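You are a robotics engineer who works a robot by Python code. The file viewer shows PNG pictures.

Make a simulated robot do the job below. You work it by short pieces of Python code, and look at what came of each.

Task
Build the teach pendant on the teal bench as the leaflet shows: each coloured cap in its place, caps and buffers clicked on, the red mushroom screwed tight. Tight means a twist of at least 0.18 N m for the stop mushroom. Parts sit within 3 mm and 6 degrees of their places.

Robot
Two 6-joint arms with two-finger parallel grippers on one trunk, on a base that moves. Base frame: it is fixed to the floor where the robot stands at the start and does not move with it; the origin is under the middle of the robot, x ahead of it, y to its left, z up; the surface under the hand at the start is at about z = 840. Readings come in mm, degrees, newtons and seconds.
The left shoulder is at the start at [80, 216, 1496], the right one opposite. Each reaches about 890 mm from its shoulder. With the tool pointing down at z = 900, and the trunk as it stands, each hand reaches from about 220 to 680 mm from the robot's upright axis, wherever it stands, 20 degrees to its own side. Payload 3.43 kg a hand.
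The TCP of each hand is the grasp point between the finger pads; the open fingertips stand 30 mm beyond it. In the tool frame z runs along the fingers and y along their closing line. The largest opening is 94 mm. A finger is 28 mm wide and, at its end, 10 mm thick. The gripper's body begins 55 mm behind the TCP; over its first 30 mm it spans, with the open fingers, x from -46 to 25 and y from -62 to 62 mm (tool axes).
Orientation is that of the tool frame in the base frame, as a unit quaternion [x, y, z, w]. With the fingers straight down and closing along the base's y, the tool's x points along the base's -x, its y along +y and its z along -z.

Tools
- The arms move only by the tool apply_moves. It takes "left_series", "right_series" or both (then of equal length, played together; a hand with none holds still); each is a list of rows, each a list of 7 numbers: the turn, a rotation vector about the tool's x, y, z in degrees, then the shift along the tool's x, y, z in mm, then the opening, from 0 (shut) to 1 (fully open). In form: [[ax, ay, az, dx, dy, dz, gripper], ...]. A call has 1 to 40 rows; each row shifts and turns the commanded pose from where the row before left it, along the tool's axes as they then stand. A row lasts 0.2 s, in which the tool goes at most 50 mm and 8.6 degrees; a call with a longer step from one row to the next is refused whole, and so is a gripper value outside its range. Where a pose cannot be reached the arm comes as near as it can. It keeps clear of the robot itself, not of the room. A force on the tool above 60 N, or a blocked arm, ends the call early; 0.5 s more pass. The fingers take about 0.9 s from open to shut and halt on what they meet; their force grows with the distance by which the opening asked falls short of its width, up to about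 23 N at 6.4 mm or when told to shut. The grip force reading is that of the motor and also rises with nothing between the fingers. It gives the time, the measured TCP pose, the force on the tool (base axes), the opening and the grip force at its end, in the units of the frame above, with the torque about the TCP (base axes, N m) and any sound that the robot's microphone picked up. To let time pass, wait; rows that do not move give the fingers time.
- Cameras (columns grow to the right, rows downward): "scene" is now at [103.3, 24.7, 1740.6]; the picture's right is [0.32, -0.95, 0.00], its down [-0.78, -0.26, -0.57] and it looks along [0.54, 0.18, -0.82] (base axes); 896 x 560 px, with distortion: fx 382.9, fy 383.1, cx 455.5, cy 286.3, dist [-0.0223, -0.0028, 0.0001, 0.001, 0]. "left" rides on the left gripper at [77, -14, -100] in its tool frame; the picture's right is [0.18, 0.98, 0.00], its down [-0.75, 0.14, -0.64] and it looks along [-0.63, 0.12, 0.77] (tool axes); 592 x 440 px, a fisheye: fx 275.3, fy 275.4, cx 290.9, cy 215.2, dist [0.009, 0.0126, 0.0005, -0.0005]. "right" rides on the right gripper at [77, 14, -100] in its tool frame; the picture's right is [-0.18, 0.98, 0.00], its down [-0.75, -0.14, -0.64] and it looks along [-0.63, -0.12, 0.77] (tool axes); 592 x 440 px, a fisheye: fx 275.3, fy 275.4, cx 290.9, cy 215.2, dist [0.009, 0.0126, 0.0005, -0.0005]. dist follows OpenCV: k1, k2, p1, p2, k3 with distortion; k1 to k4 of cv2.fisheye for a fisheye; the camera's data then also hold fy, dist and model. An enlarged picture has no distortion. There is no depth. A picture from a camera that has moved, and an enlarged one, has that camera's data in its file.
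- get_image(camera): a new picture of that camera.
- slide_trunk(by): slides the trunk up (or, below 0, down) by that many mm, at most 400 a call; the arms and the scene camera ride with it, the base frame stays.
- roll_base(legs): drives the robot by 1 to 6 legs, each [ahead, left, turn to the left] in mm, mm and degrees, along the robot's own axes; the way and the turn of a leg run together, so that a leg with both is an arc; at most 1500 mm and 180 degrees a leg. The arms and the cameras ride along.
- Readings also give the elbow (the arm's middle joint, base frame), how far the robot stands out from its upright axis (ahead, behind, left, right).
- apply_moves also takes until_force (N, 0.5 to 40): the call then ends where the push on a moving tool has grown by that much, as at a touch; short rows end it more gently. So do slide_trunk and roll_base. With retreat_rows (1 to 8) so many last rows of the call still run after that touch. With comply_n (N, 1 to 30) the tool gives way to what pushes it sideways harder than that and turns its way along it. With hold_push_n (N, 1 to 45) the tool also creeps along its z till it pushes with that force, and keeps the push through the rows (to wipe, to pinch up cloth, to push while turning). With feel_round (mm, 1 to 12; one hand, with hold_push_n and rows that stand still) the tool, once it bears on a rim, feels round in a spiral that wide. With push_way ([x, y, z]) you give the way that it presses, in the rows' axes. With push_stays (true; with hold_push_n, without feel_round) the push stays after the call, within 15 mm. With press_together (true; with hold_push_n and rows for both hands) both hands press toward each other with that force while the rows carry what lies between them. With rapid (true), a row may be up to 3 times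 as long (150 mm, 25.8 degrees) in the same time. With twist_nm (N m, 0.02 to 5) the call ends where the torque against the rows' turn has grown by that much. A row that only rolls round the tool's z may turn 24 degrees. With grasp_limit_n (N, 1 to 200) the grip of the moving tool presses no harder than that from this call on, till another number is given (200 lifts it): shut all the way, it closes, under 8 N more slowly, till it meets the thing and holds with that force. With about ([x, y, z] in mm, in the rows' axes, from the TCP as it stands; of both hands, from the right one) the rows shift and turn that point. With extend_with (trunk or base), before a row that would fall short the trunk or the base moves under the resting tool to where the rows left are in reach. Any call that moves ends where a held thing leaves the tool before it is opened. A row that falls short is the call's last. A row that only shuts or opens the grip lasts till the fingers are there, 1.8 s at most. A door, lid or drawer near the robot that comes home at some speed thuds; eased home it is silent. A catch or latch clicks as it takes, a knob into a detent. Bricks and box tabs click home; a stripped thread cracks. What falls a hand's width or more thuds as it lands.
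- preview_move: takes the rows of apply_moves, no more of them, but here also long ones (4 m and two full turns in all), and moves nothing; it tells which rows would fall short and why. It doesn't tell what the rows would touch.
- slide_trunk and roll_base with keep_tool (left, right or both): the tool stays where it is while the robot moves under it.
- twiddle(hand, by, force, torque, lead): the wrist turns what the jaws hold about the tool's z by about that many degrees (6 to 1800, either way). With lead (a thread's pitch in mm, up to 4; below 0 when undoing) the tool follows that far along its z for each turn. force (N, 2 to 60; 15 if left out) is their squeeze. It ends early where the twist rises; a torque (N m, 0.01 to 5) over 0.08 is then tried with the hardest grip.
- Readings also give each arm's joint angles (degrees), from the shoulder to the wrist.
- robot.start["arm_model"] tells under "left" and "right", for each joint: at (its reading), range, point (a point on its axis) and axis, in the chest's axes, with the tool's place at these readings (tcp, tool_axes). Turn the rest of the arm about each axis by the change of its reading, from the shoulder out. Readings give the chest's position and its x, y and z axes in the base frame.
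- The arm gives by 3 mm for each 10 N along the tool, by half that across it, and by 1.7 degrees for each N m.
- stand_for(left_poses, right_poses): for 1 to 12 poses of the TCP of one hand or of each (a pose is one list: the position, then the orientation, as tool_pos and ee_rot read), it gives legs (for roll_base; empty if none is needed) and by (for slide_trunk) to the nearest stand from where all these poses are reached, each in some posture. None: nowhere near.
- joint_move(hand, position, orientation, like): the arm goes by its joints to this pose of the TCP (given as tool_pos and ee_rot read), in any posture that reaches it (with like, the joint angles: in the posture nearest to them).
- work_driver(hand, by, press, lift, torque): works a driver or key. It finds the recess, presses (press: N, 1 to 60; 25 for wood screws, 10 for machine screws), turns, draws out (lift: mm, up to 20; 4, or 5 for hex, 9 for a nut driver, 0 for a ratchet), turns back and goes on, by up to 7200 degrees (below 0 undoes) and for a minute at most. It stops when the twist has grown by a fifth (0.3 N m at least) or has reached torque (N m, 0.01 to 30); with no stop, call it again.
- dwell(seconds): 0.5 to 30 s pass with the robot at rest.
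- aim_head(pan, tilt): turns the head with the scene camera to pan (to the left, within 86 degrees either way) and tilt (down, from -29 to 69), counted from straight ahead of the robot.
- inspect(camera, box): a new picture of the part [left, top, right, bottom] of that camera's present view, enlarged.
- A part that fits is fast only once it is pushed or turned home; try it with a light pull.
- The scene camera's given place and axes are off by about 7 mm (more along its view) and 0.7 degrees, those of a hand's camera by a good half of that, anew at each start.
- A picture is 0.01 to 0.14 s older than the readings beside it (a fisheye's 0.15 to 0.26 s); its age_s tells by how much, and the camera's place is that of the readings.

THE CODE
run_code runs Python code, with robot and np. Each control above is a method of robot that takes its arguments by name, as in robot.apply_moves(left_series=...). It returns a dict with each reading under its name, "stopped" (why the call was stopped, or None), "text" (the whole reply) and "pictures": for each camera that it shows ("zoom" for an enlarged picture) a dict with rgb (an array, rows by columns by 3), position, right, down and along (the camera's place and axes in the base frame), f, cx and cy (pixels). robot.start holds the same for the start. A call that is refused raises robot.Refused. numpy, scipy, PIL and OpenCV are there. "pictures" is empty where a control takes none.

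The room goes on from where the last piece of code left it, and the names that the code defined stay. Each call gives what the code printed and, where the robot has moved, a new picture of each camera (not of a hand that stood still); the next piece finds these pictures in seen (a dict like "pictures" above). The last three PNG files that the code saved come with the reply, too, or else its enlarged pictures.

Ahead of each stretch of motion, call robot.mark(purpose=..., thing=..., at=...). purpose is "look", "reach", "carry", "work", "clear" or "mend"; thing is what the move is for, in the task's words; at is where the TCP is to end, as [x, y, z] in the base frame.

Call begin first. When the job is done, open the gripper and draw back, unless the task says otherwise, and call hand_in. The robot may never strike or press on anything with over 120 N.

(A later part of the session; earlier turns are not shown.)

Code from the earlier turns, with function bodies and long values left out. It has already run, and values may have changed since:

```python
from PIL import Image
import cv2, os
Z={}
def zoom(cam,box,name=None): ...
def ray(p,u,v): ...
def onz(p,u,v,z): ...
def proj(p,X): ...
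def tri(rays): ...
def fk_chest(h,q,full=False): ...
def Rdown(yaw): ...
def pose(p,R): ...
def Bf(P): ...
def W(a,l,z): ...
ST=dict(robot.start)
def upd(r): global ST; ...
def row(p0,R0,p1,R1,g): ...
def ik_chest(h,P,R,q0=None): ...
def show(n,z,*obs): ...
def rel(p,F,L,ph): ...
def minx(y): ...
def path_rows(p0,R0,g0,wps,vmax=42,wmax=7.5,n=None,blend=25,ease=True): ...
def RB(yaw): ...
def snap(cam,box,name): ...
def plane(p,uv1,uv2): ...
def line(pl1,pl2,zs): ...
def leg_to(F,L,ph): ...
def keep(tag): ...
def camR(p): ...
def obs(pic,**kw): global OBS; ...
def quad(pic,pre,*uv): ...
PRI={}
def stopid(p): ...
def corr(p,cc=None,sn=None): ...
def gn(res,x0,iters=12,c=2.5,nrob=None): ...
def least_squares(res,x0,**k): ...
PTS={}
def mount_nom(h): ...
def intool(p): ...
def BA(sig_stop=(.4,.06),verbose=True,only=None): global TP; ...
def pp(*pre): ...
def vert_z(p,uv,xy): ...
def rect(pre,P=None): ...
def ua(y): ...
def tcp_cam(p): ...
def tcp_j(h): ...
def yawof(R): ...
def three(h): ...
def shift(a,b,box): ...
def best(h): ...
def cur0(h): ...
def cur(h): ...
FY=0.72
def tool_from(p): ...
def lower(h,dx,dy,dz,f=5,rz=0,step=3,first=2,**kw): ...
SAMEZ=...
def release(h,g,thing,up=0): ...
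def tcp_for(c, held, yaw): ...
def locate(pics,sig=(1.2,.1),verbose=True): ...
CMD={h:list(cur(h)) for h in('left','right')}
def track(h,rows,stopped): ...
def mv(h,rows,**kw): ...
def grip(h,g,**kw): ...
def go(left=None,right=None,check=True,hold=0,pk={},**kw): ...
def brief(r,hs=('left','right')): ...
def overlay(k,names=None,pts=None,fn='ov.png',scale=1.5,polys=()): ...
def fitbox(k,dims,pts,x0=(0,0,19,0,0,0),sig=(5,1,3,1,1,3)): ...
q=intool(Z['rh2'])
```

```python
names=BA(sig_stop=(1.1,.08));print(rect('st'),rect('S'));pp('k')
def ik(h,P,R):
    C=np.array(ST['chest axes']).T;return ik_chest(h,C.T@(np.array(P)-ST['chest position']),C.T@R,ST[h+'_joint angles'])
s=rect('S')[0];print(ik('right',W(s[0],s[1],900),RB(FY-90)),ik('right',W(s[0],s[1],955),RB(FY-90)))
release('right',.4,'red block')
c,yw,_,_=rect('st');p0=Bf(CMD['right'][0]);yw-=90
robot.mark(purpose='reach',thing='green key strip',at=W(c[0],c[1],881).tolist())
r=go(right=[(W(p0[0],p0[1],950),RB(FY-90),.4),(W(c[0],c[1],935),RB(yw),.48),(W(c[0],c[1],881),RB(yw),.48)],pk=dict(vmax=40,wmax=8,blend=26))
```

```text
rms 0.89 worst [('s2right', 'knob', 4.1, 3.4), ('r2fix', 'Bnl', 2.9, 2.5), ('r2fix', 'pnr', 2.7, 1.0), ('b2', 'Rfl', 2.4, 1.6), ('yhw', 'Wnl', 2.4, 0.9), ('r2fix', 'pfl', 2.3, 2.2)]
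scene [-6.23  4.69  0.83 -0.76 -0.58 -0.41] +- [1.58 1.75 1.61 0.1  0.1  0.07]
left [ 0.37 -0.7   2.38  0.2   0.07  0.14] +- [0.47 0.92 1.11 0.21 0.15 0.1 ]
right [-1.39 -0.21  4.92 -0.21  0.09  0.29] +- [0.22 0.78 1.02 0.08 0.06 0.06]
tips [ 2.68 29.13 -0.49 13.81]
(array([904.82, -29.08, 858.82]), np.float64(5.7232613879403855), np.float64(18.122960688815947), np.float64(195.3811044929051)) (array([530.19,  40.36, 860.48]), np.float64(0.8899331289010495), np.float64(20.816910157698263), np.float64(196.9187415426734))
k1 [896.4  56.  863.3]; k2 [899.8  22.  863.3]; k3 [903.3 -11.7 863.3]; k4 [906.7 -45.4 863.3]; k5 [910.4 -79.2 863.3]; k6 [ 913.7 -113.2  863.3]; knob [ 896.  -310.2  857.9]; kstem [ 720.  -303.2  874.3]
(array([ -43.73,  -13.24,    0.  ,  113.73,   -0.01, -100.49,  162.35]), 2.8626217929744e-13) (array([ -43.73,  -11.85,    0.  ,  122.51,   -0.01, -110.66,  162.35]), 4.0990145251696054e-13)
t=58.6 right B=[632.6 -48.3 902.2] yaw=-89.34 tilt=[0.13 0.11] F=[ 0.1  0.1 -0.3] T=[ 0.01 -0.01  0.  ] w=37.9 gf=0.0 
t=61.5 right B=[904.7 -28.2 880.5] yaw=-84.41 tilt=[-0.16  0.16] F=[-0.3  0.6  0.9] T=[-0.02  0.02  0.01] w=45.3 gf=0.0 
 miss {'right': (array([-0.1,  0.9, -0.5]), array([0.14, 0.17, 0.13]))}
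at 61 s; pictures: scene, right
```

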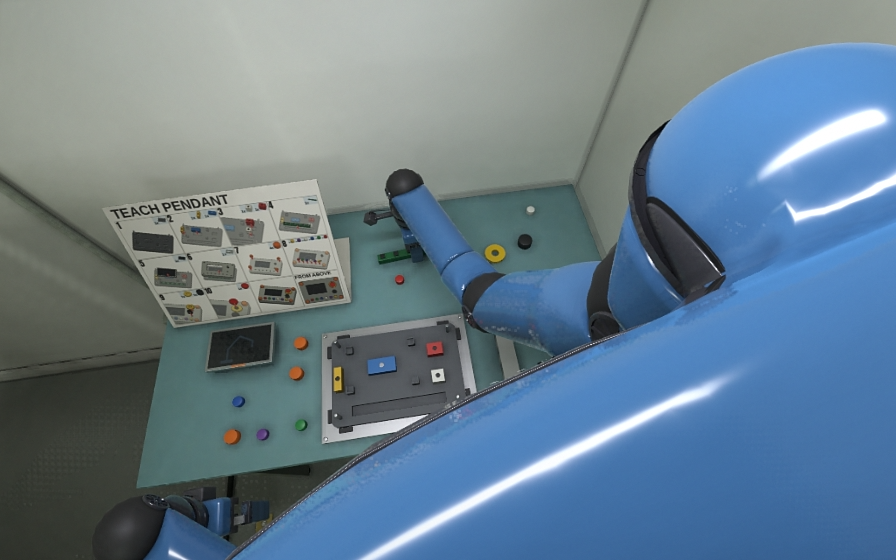

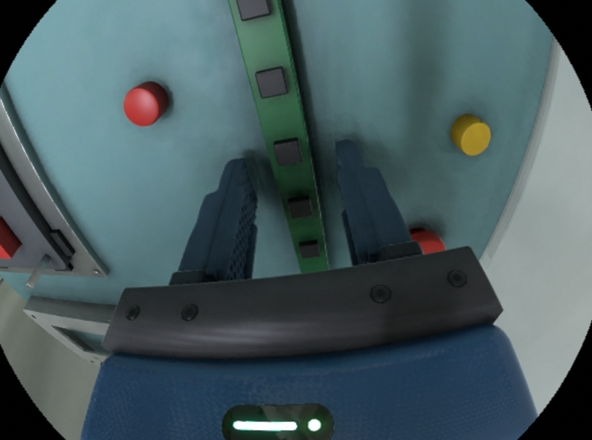

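```python
keep('s16');snap('right',[170,0,410,280],'sg0')
```

```text
at 61 s; pictures: 685_zoom.png
```

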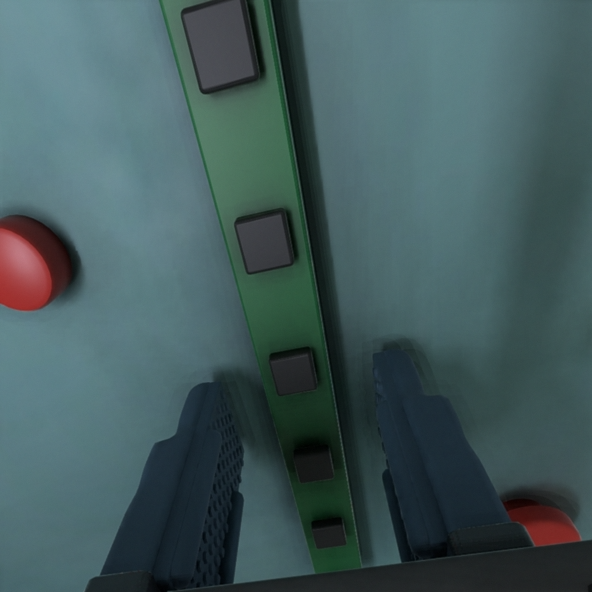

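```python
obs('sg0',k1=(219,46),k2=(264,243),k3=(293,374),k4=(314,467),k5=(329,535))
snap('right',[110,70,180,140],'rc16');snap('right',[435,100,505,170],'yc16')
robot.mark(purpose='reach',thing='green key strip',at=ST['right_tool_pos'])
r=grip('right',0)
snap('right',[170,0,410,280],'sg1')
```

```text
t=62.4 right B=[904.2 -27.8 881.7] yaw=-84.41 tilt=[-0.15  0.16] F=[-0.2  0.2  1.4] T=[-0.02 -0.02  0.02] w=19.1 gf=23.6
at 62 s; pictures: scene, right, 686_zoom.png, 687_zoom.png, 689_zoom.png
```

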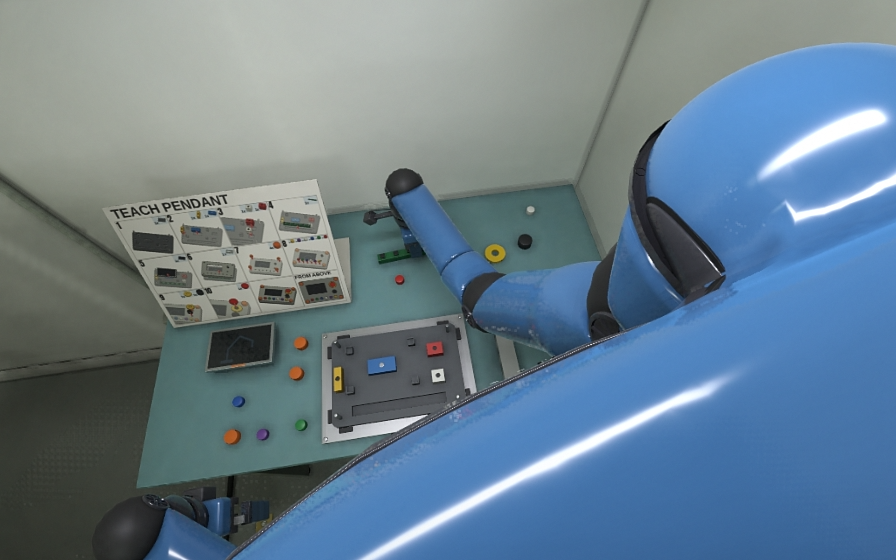

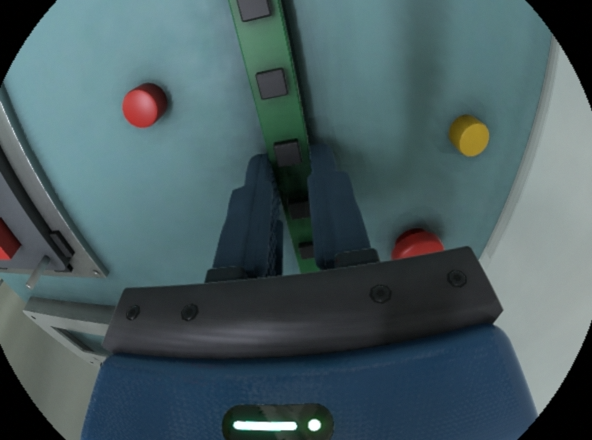

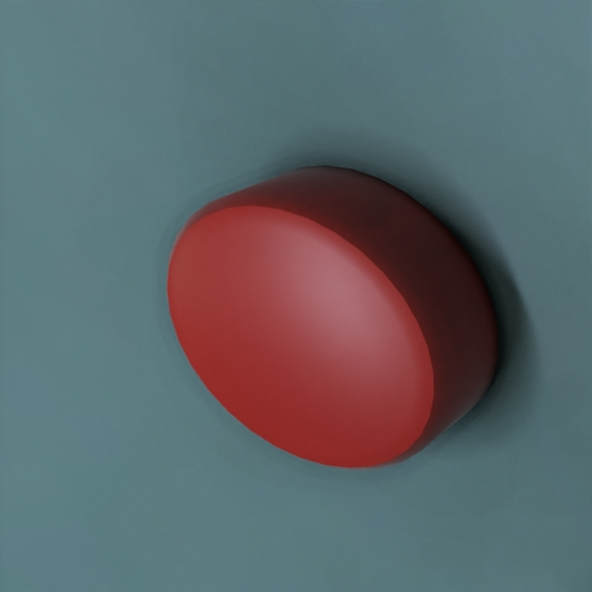

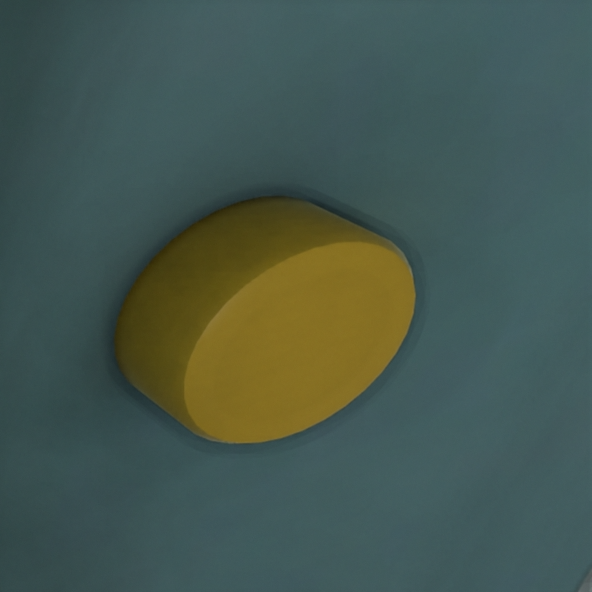

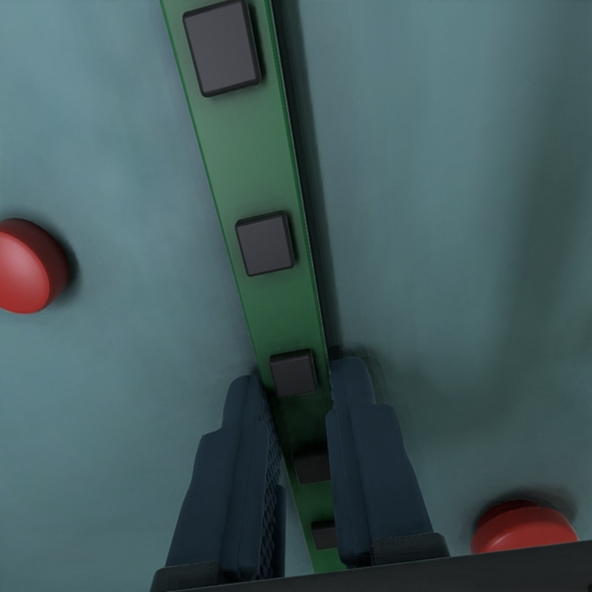

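```python
obs('rc16',rcap=(302,335));obs('yc16',ycap=(300,342))
names=BA(sig_stop=(1.1,.08),verbose=False)
Pt,Rt=tool_from(Z['sg0']);zt=(Rt.T@(PTS['k3']-Pt))[2];print(Bf(Pt),zt);pp('k','rcap','ycap');print(rect('st'),rect('S'))
q=intool(Z['sg1']);K=[onz(q,*uv,zt) for uv in [(220,49),(264,245),(293,375)]];print(K)
HELD=np.array([np.mean([K[i][0]-(2.5-i)*33.96 for i in range(3)]),0,0]);print(HELD)
yw=FY-90;t=tcp_for(rect('S')[0],HELD,yw);p0=Bf(CMD['right'][0])
robot.mark(purpose='carry',thing='green key strip',at=W(t[0],t[1],907).tolist())
r=go(right=[(W(p0[0],p0[1],955),RB(-84.5),0),(W(t[0],t[1],955),RB(yw),0),(W(t[0],t[1],907),RB(yw),0)],pk=dict(vmax=35,blend=25))
print(t)
```

```text
[905.1  -28.08 882.33] 18.972350810307464
rcap [831.5  19.7 852.7]; k1 [896.3  55.8 863.4]; k2 [899.9  22.  863.4]; k3 [903.4 -11.8 863.4]; k4 [907.  -45.6 863.4]; k5 [910.5 -79.2 863.4]; k6 [ 913.8 -113.2  863.4]; ycap [1010.8  -12.4  851.8]; knob [ 896.1 -310.3  857.9]; kstem [ 720.1 -303.2  874.3]
(array([904.95, -29.12, 858.92]), np.float64(5.7085147949410135), np.float64(18.126394815757013), np.float64(195.40731917145663)) (array([530.27,  40.38, 860.38]), np.float64(0.8841585909115993), np.float64(20.82163904775042), np.float64(196.96931908685497))
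[array([83.76, -0.38, 18.97]), array([49.95, -0.19, 18.97]), array([16.  , -0.06, 18.97])]
[-1.04  0.    0.  ]
t=66.2 right B=[531.4  40.9 906.1] yaw=-89.51 tilt=[ 0.03 -0.04] F=[ 0.2  0.5 -0.7] T=[0.   0.01 0.02] w=19.1 gf=22.7 
 miss {'right': (array([ 1.1, -0.5, -0.9]), array([-0.03, -0.04,  0.23]))}
[530.25  41.42 860.38]
at 66 s; pictures: scene, right
```

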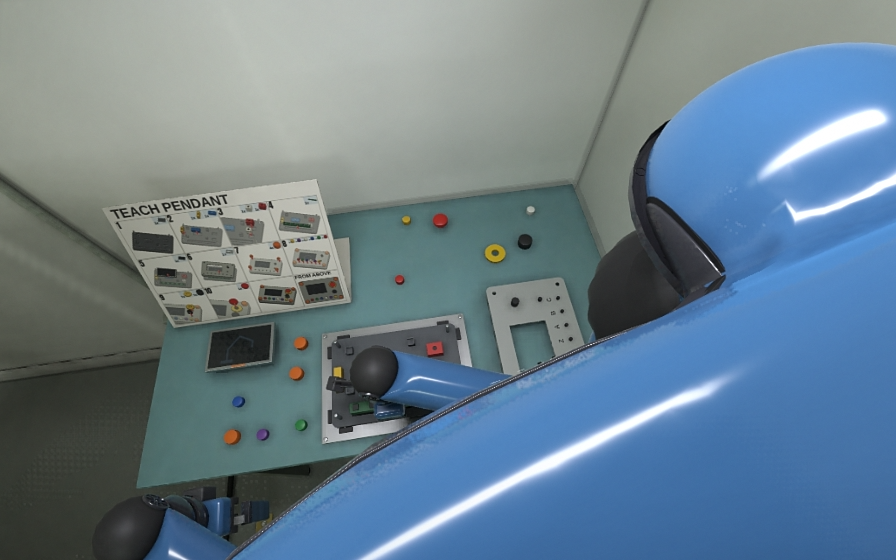

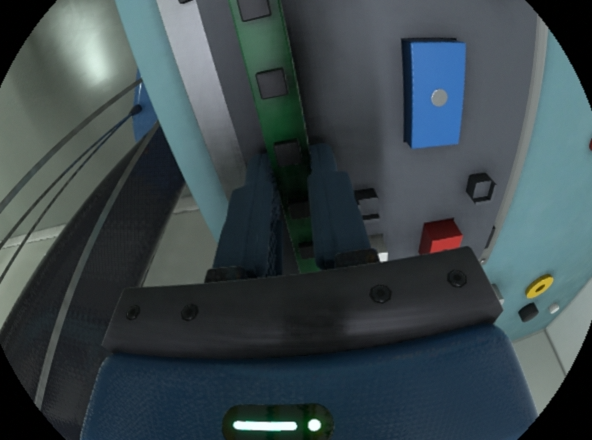

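```python
keep('s17');snap('right',[170,0,410,280],'sh');snap('right',[330,0,560,260],'shw');snap('scene',[340,390,410,434],'shs')
```

```text
at 66 s; pictures: 694_zoom.png, 695_zoom.png, 696_zoom.png
```

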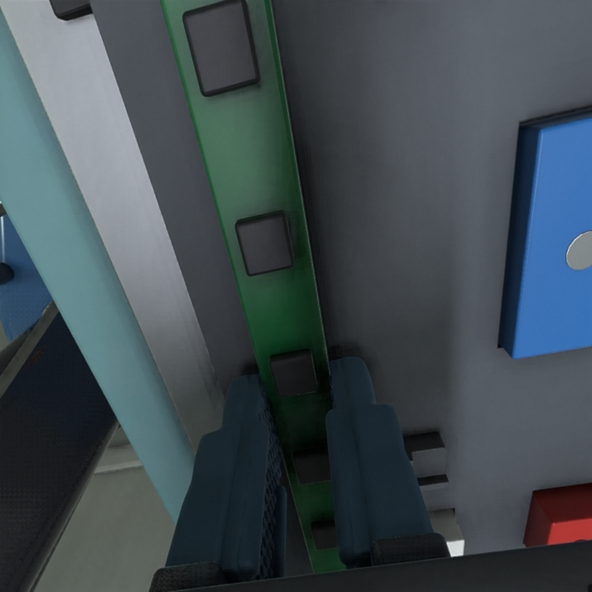

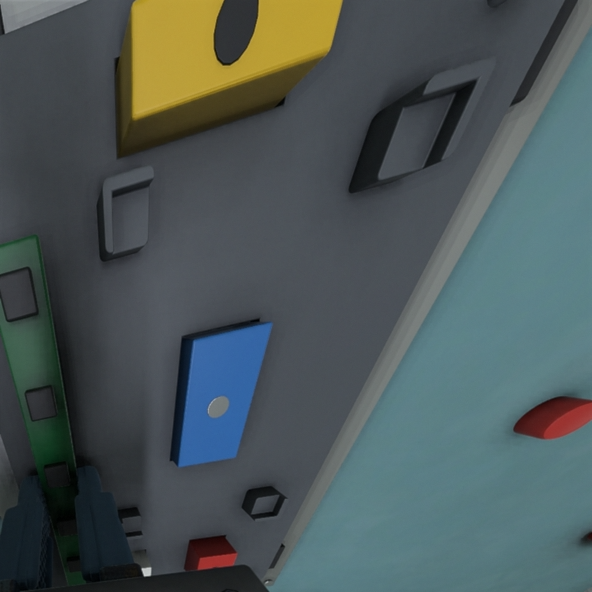

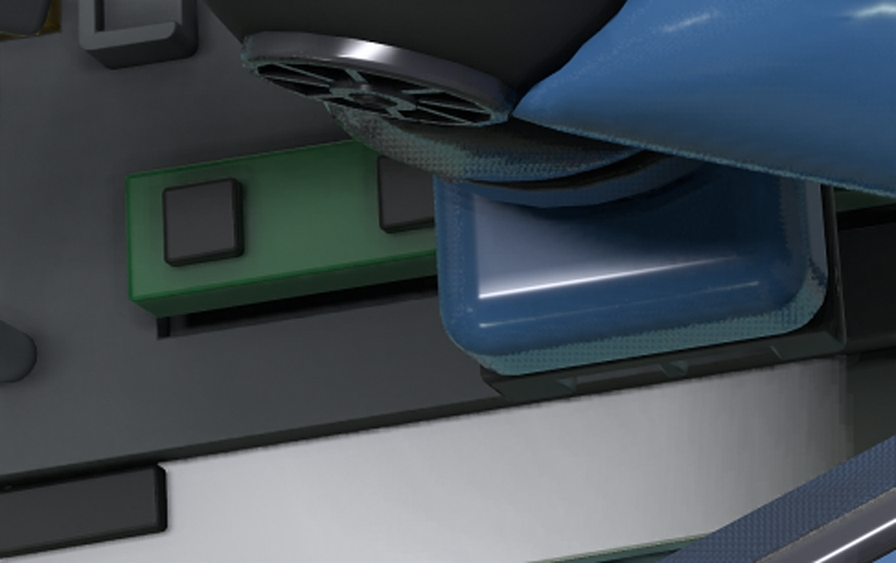

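```python
obs('sh',Bnl=(519,121),Bnr=(498,348))
obs('shw',Ynr=(116,158),Ynl=(115,58),Yfr=(283,105),Bfl=(259,319),s2=(268,581),Bnl=(182,335),Bnr=(170,461))
obs('s17right',ring=(540,287),rdot=None)
names=BA(sig_stop=(1.1,.08))
Pt,Rt=tool_from(Z['sh']);print(Bf(Pt),yawof(Rt))
for n in('Snl','Sfl','Sfr','Snr'): print(n,Rt.T@(PTS[n]-Pt))
q=intool(Z['sh']);K=[onz(q,*uv,zt) for uv in [(220,48),(264,245),(293,375)]];print('keys',K)
zs=zt+4.2
print('edges -y',[onz(q,*uv,zs) for uv in [(160,0),(205,170),(258,370),(314,572)]]);print('edges +y',[onz(q,*uv,zs) for uv in [(268,0),(300,200),(326,350)]])
print('end',onz(intool(Z['shw']),37,235,zs))
sp=corr(Z['shs']);zr=PTS['Snl'][2];zb=Pt[2]-40.2
print('scene: pocket',Bf(onz(sp,157,339,zr)),'strip bottom',Bf(onz(sp,155,321,zb)),'top',Bf(onz(sp,129,300,Pt[2]-zs)),Bf(onz(sp,127,175,Pt[2]-zs)),Bf(PTS['Snl']))
overlay('sh',['Bnl','Bnr','Rnl'],polys=[np.array([PTS['S'+s] for s in('nl','fl','fr','nr')])])
```

```text
rms 0.89 worst [('s2right', 'knob', 4.1, 3.4), ('r2fix', 'Bnl', 2.9, 2.5), ('r2fix', 'pnr', 2.7, 1.0), ('b2', 'Rfl', 2.4, 1.6), ('yhw', 'Wnl', 2.3, 0.9), ('r2fix', 'pfl', 2.2, 2.1)]
scene [-6.09  5.1   1.09 -0.74 -0.58 -0.4 ] +- [1.56 1.69 1.57 0.09 0.09 0.07]
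left [ 0.36 -0.77  2.47  0.18  0.08  0.14] +- [0.46 0.91 1.1  0.21 0.15 0.1 ]
right [-1.44 -0.29  4.99 -0.23  0.09  0.31] +- [0.22 0.78 1.01 0.07 0.06 0.06]
tips [ 2.58 29.09 -0.44 13.79]
[532.09  41.88 908.57] -89.35873631374845
Snl [ 96.83 -12.58  48.24]
Sfl [97.02  8.27 48.21]
Sfr [-99.9    9.05  48.35]
Snr [-100.06  -11.72   48.32]
keys [array([83.89, -0.35, 18.97]), array([49.96, -0.21, 18.97]), array([16.01, -0.07, 18.97])]
edges -y [array([92.41, -9.68, 23.17]), array([66.16, -9.85, 23.17]), array([ 17.36, -10.14,  23.17]), array([-77.58,  -9.67,  23.17])]
edges +y [array([88.71,  9.72, 23.17]), array([56.63,  9.63, 23.17]), array([19.67, 10.07, 23.17])]
end [96.13  9.6  23.17]
scene: pocket [518.39 139.22 860.28] strip bottom [519.74 137.53 868.37] top [520.32 137.42 885.4 ] [539.72 137.48 885.4 ] [518.42 138.54 860.28]
at 66 s; pictures: ov.png
```

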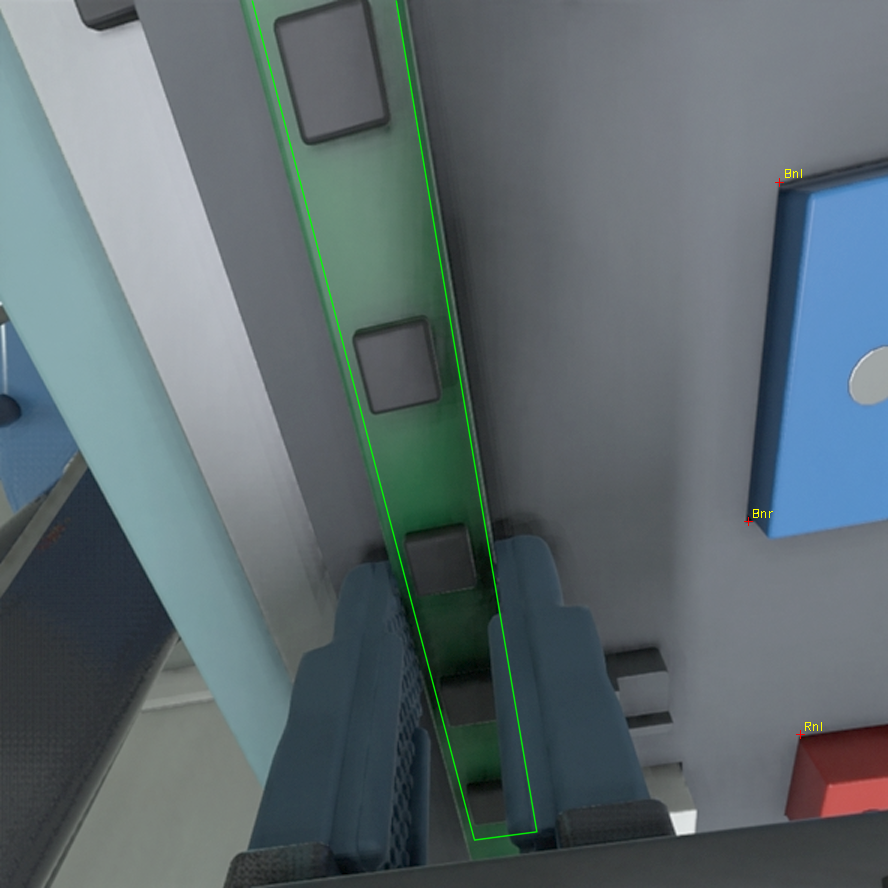

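```python
robot.mark(purpose='carry',thing='green key strip',at=W(530,41,894).tolist())
r=lower('right',-.15,-1.6,18,f=5,first=2)
snap('right',[170,0,410,280],'sh2');snap('scene',[340,390,410,434],'shs2')
```

```text
t=68.1 right B=[529.9  42.  895.5] yaw=-89.39 tilt=[0.07 0.16] F=[2.9 0.8 0.1] T=[ 0.02 -0.11  0.07] w=19.1 gf=22.9 stopped in row 7 (right hand): the force on the tool changed by as much as was asked; the commanded pose now lies on the row's line, as far along as the tool got
at 68 s; pictures: scene, right, 698_zoom.png, 699_zoom.png
```

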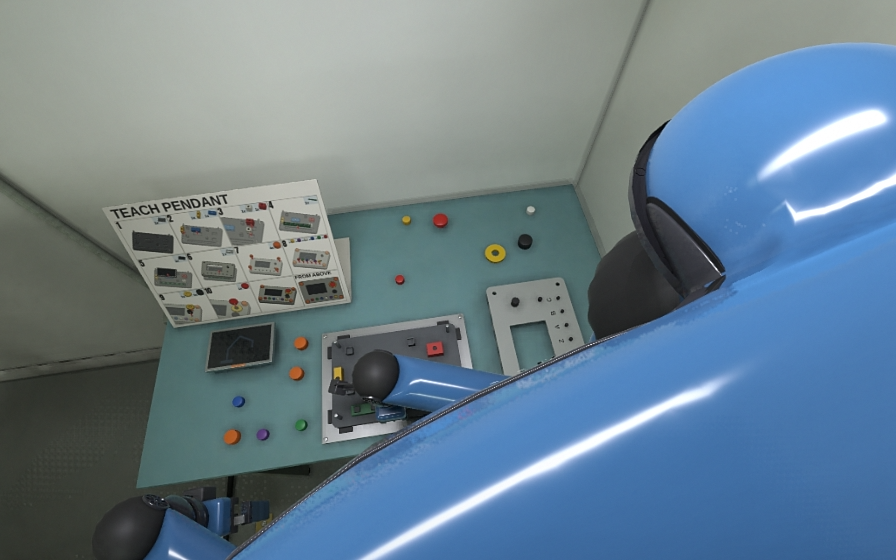

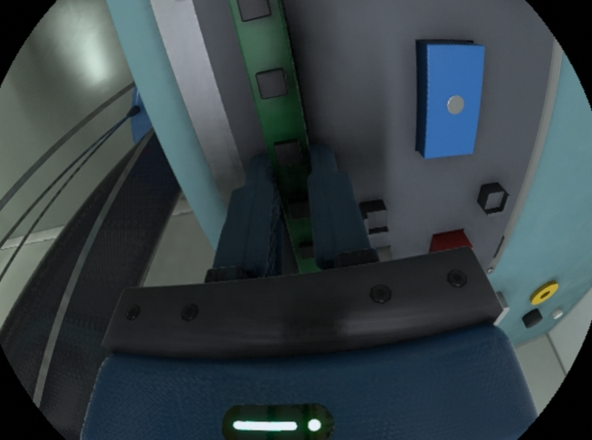

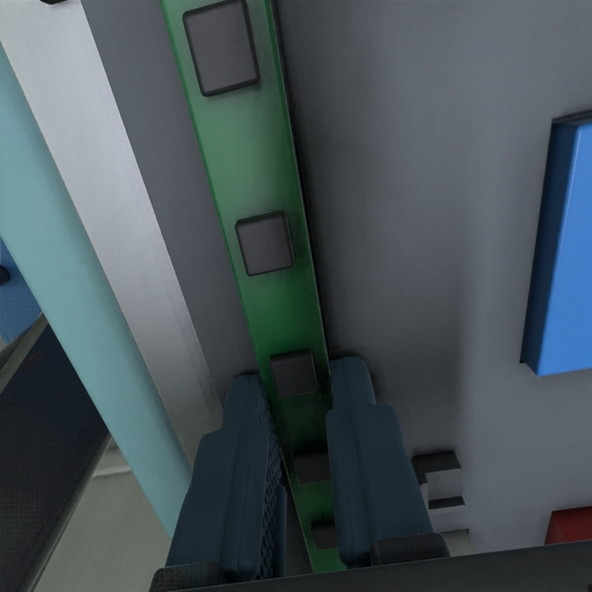

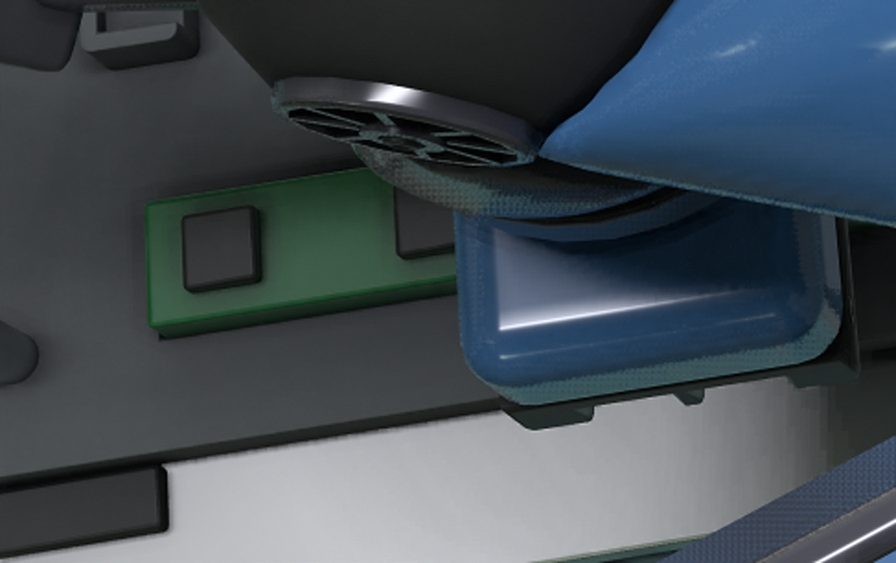

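```python
snap('scene',[195,312,315,392],'disp2');snap('scene',[212,385,322,455],'caps2');snap('left',[170,190,350,300],'lcaps')
```

```text
at 68 s; pictures: 701_zoom.png, 702_zoom.png, 703_zoom.png
```

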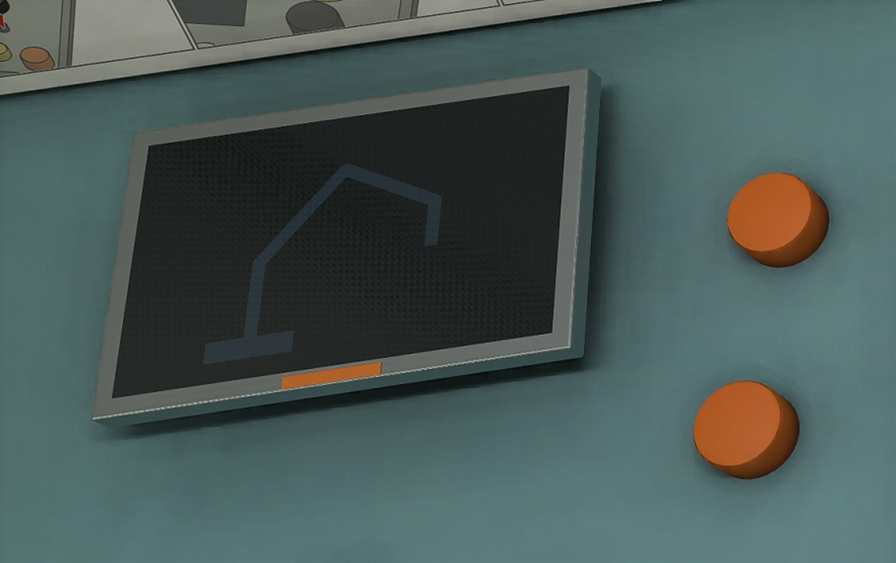

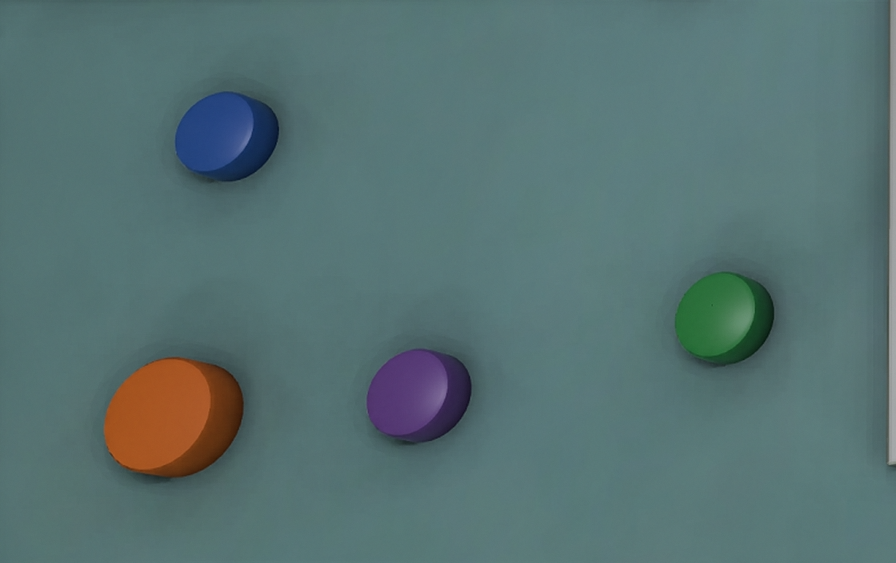

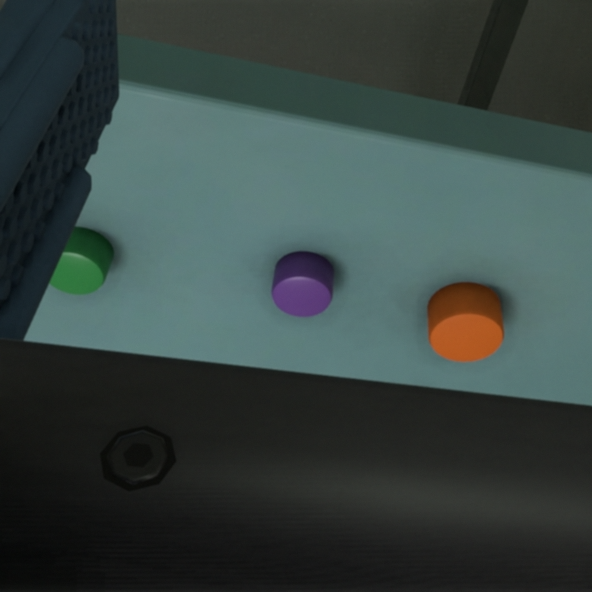

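```python
quad('disp','D',(118,96),(578,80),(538,333),(53,349));quad('disp2','D',(135,133),(589,68),(572,347),(93,418))
obs('ll',Dnr=(136,436),Dnl=(266,412),buf2=(93,469),buf3=(94,416),bcap=(207,350),gcap=(66,295),pcap=(154,261),buf4=(230,247))
obs('disp',buf2=(745,238),buf3=(693,428));obs('disp2',buf2=(771,213),buf3=(738,423))
obs('caps2',bcap=(214,132),buf4=(157,416),pcap=(407,392),gcap=(715,314));obs('lcaps',gcap=(77,273),pcap=(302,296),buf4=(466,337))
obs('s6right',Dnr=(491,190),Dfr=(476,265),buf3=(441,160),buf2=(421,233),bcap=(570,100))
SAMEZ+=[['D'+s for s in('fl','fr','nr','nl')],['buf1','buf2','buf3','buf4'],['rcap','gcap','bcap','pcap','ycap','wcap']]
names=BA(sig_stop=(1.1,.08));print(rect('D'));pp('buf','rcap','gcap','bcap','pcap','ycap','wcap')
print('display bottom',vert_z(Z['disp'],(545,349),PTS['Dnr']),vert_z(Z['disp2'],(583,357),PTS['Dnr']))
def crops(items,fn='crops.png',half=45,sc=3,cols=4):
    T=[]
    for k,(u,v),*hh in items:
        h=hh[0] if hh else half;s=half*sc/h
        M=np.array([[s,0,half*sc-s*u],[0,s,half*sc-s*v]],float)
        im=cv2.warpAffine(np.ascontiguousarray(Z[k]['rgb']),M,(2*half*sc,2*half*sc),flags=cv2.INTER_CUBIC).astype(float)
        lo,hi=np.percentile(im,[.5,99]);im=np.clip((im-lo)/(hi-lo+1e-6),0,1)**.75*255;im=im.astype(np.uint8)
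        st=10 if h<=50 else 20
        for x in range(int(np.ceil((u-h)/st)*st),int(u+h),st): X=int(round(s*(x-u)+half*sc));cv2.line(im,(X,0),(X,6),(255,255,0),1);cv2.putText(im,str(x),(X-10,16),0,.3,(255,255,0),1)
        for y in range(int(np.ceil((v-h)/st)*st),int(v+h),st): Y=int(round(s*(y-v)+half*sc));cv2.line(im,(0,Y),(6,Y),(255,255,0),1);cv2.putText(im,str(y),(7,Y+3),0,.3,(255,255,0),1)
        cv2.putText(im,k,(40,2*half*sc-6),0,.45,(0,255,255),1);T.append(im)
    while len(T)%cols: T.append(T[0]*0)
    Image.fromarray(np.vstack([np.hstack(T[i:i+cols]) for i in range(0,len(T),cols)])).save(fn)
crops([('yh',(135,160),80),('bhw',(412,258),35),('shw',(125,212),55),('shw',(425,125),80),('wh2',(225,70),80),('rhw',(156,286),40),('rh',(412,70),80),('wh2b',(320,235),85)])
```

```text
rms 1.19 worst [('s6right', 'Dfr', 15.3, 11.3), ('s6right', 'Dnr', 4.7, 2.6), ('s2right', 'knob', 4.5, 3.7), ('r2fix', 'pnr', 3.0, 1.1), ('r2fix', 'Bnl', 3.0, 2.6), ('b2', 'Rfl', 2.4, 1.5)]
scene [-7.01  5.57  1.66 -0.72 -0.52 -0.4 ] +- [1.45 1.6  1.47 0.09 0.09 0.06]
left [ 0.49 -0.74  2.48  0.2   0.04  0.12] +- [0.4  0.88 1.08 0.19 0.13 0.09]
right [-1.46 -0.27  5.   -0.21  0.09  0.37] +- [0.21 0.77 1.   0.07 0.06 0.05]
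tips [ 2.57 29.1  -0.42 13.79]
(array([705.48, 385.65, 861.54]), np.float64(0.9178984037932846), np.float64(95.60035846580946), np.float64(146.3715893316584))
rcap [831.5  19.7 852.3]; gcap [518.3 248.8 852.2]; pcap [510.1 326.9 852.2]; buf3 [628.4 261.5 854.9]; ycap [1010.   -12.1  852.2]; wcap [ 994.  -348.9  852.3]; buf4 [513.2 388.9 854.9]; buf2 [697.1 254.3 854.9]; bcap [584.4 384.7 852.3]
display bottom (np.float64(853.2563591983285), np.float64(0.023666635142528824)) (np.float64(853.2156629068426), np.float64(1.137929371542034))
at 68 s; pictures: crops.png
```

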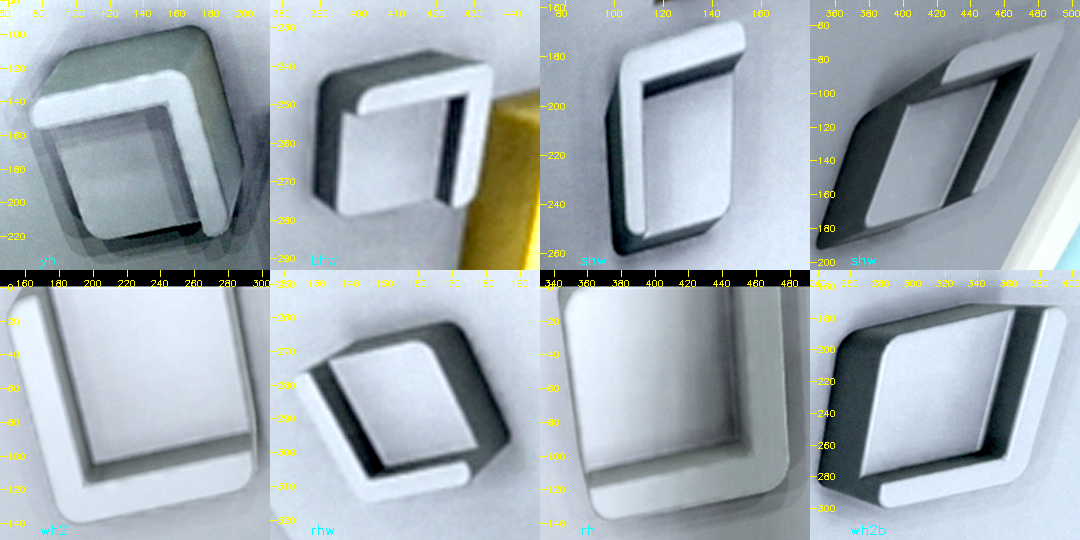

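```python
obs('s6right',Dfr=None,Dnr=None);obs('s2right',knob=None)
obs('yh',Unl=(153,142));obs('bhw',Unl=(429,246));obs('shw',Unl=(112,190),Ufl=(477,79));obs('wh2',Unr=(194,118),Vnr=(201,103));obs('wh',Unr=(188,100));obs('rhw',Unr=(147,307),Vnr=(150,303));obs('rh',Ufr=(457,97),Vfr=(446,89));obs('wh2b',Ufr=(360,268),Vfr=(343,265),Rnl=(79,435),Rfl=(200,412),Rfr=(182,546),Rnr=(78,563))
PRI['Ufl']=(np.array([660,143,876.]),np.array([50,50,10.]))
SAMEZ+=[['U'+s for s in('fl','fr','nr','nl')],['Vnr','Vfr']]
names=BA(sig_stop=(1.1,.08));print(rect('D'),rect('U'));pp('U','V','D')
crops([('s1left',(510,232),48),('s0left',(417,150),62),('s6right',(535,215),62),('s9right',(565,215),45),('ll',(200,455),75),('s2scene',(463,311),38),('r3fix',(300,300),200),('s3right',(510,285),30)],half=45,sc=3)
snap('scene',[198,350,278,384],'dispedge')
```

```text
rms 0.87 worst [('r2fix', 'pnr', 3.0, 1.1), ('r2fix', 'Bnl', 2.9, 2.5), ('rhw', 'Unr', 2.7, 0.9), ('b2', 'Rfl', 2.6, 1.7), ('r2fix', 'pfl', 2.3, 2.1), ('yhw', 'Wnl', 2.2, 0.8)]
scene [-7.15  5.39  1.76 -0.73 -0.52 -0.41] +- [1.45 1.6  1.46 0.09 0.09 0.06]
left [ 0.37 -0.73  2.46  0.21  0.08  0.12] +- [0.41 0.88 1.07 0.19 0.13 0.09]
right [-1.45 -0.28  5.   -0.22  0.09  0.36] +- [0.21 0.77 1.   0.07 0.06 0.05]
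tips [ 2.59 29.11 -0.42 13.79]
(array([702.95, 383.36, 866.48]), np.float64(0.9464023423346564), np.float64(95.01272548413323), np.float64(145.41781283821638)) (array([615.16,  71.23, 876.61]), np.float64(0.7848175249289335), np.float64(97.04736565075564), np.float64(146.81489564013594))
Dfl [749.2 456.9 866.5]; Dfr [751.7 311.7 866.5]; Dnr [656.5 309.6 866.5]; Dnl [654.4 455.2 866.5]; Unl [565.7 144.1 876.6]; Ufl [662.6 145.2 876.6]; Unr [567.6  -2.9 876.6]; Vnr [568.3  -2.2 873. ]; Ufr [664.8  -1.4 876.6]; Vfr [663.8  -1.1 873. ]
at 68 s; pictures: crops.png
```

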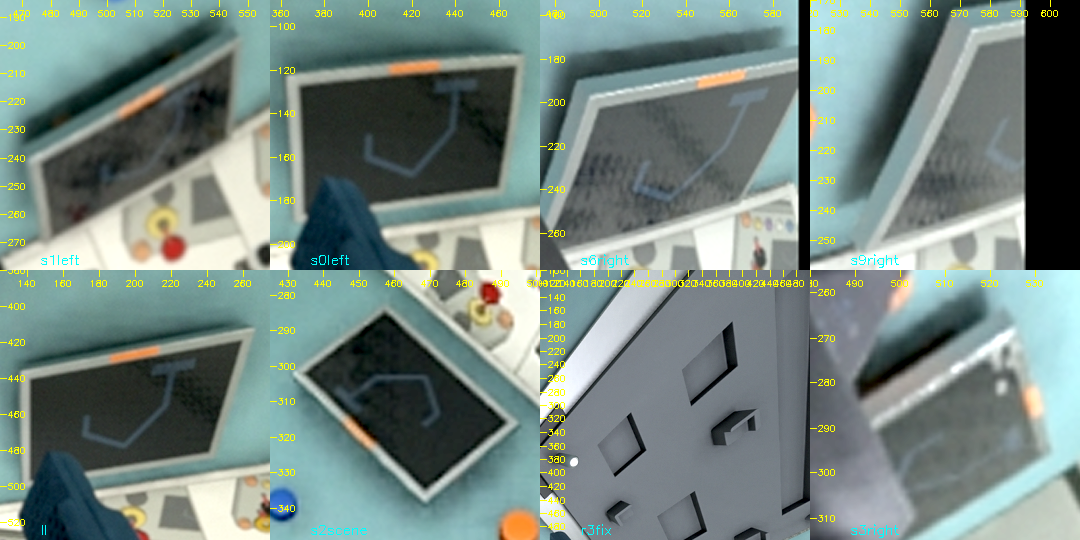

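```python
snap('scene',[198,345,282,384],'dispedge')
print(proj(corr(Z['s17right']),PTS['Dnr']),proj(corr(Z['lcaps']),PTS['Dnr']))
print('display bottom',vert_z(Z['disp'],(545,349),PTS['Dnr']),vert_z(Z['disp2'],(583,357),PTS['Dnr']))
print('leaflet bottom',Bf(onz(corr(Z['disp2']),0,94,843)),Bf(onz(corr(Z['disp2']),660,1,843)))
s3=corr(Z['s3scene']);s2=corr(Z['s2scene']);s1=corr(Z['s1scene']) if 's1scene' in Z else None
print('leaflet top right',Bf(tri([ray(s3,316,180),ray(s2,625,261),ray(corr(Z['s0scene']),392,159)])[0]),'top left',Bf(tri([ray(s3,103,207),ray(s2,485,166),ray(corr(Z['s0scene']),231,165)])[0]))
print('bench left',Bf(onz(s3,137,487,842)))
```

```text
[[ 440.15 -275.71]] [[201.84 532.2 ]]
display bottom (np.float64(857.4582340115984), np.float64(0.11212074681848672)) (np.float64(857.8201313248051), np.float64(0.8330176312418412))
leaflet bottom [781.32 519.22 843.  ] [784.46 300.28 843.  ]
leaflet top right [ 933.13  141.48 1109.03] top left [ 936.04  563.95 1100.67]
bench left [442.46 573.83 842.  ]
at 68 s; pictures: 705_zoom.png
```

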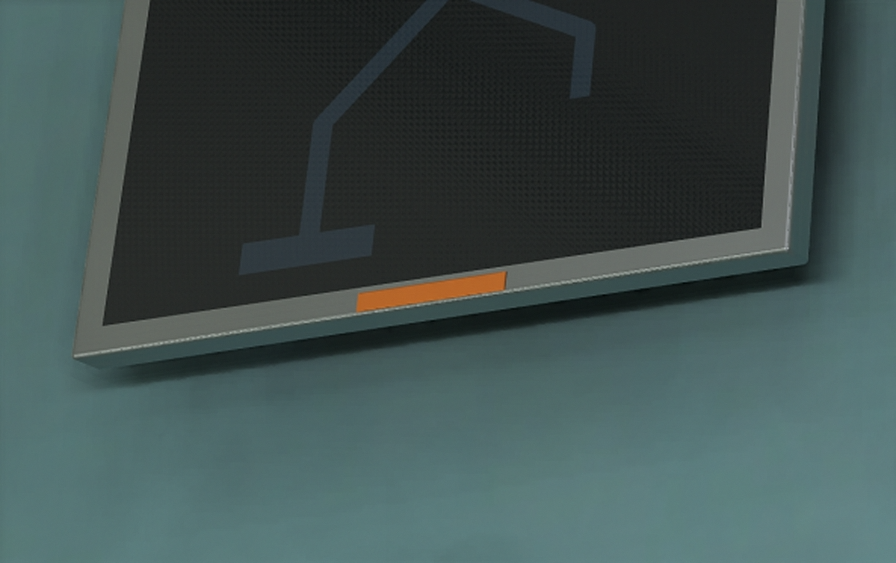

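```python
release('right',.36,'green key strip')
dc,dyaw,_,_=rect('D')
def loc(c,yaw,u,v,z): return W(*(np.array(c)[:2]+u*ua(yaw)[:2]+v*ua(yaw+90)[:2]),z)
UL,UR=21.5,-13
pr=Bf(CMD['right'][0]);pl=Bf(CMD['left'][0])
robot.mark(purpose='reach',thing='display',at=loc(dc,dyaw,UR,-93,885).tolist())
r=go(right=[(W(pr[0],pr[1],945),RB(FY-90),.36),((W(pr[0],pr[1],945)+loc(dc,dyaw,UR,-93,945))/2,RB(0),.1),(loc(dc,dyaw,UR,-93,935),RB(dyaw+90),0),(loc(dc,dyaw,UR,-93,885),RB(dyaw+90),0)],
     left=[(loc(dc,dyaw,UL,94,940),RB(dyaw-90),0),(loc(dc,dyaw,UL,94,885),RB(dyaw-90),0)],pk=dict(vmax=30,wmax=8,blend=22))
```

```text
t=69.3 right B=[527.7  41.  894.7] yaw=-89.39 tilt=[0.16 0.1 ] F=[ 0.3 -0.2  0.3] T=[-0.02 -0.    0.01] w=34.5 gf=0.1 
t=75.4 left B=[723.7 477.9 887.5] yaw=-88.96 tilt=[-0.2   0.19] F=[0.7 0.5 1.2] T=[-0.03  0.03  0.01] w=0.0 gf=18.3 right B=[692.7 289.4 887. ] yaw=90.67 tilt=[-0.16 -0.03] F=[-0.4 -0.2 -0.4] T=[-0.   -0.01  0.01] w=0.0 gf=18.3 
 miss {'left': (array([0.8, 0.2, 2.5]), array([ 0.19,  0.2 , -0.09])), 'right': (array([ 1.2, -0.7,  2. ]), array([-0.16,  0.03,  0.27]))}
at 75 s; pictures: scene, right, left
```

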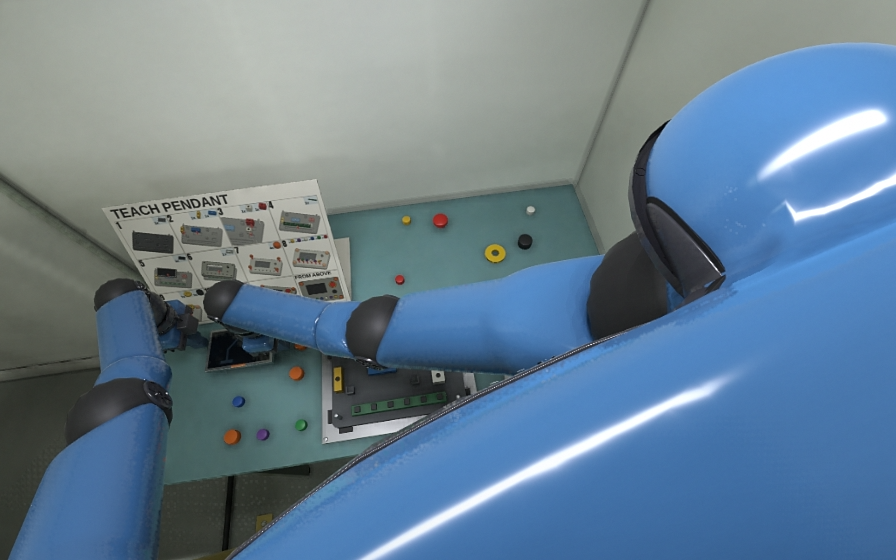

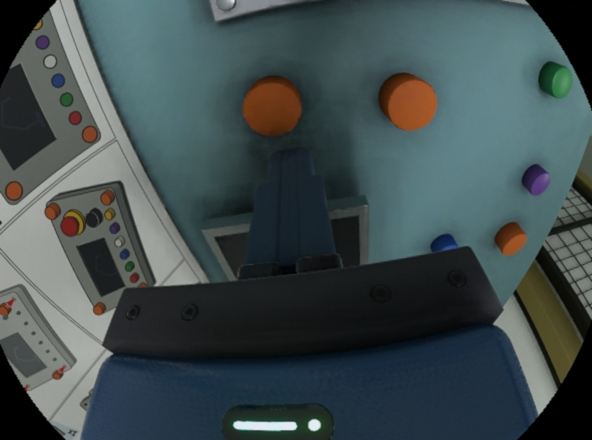

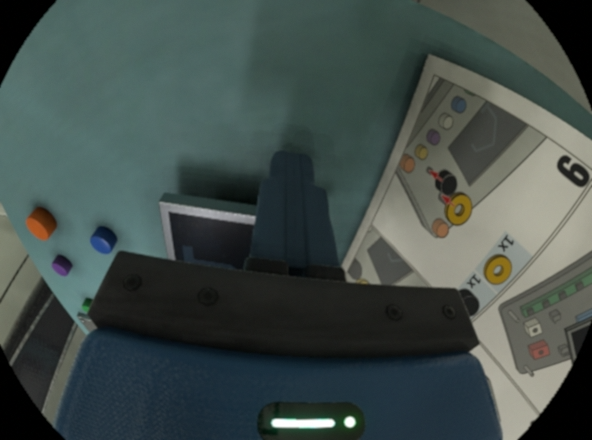

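```python
keep('s18');snap('right',[190,120,390,300],'dr0');snap('left',[145,120,345,300],'dl0');snap('scene',[195,312,285,380],'ds0')
```

```text
at 75 s; pictures: 710_zoom.png, 711_zoom.png, 712_zoom.png
```

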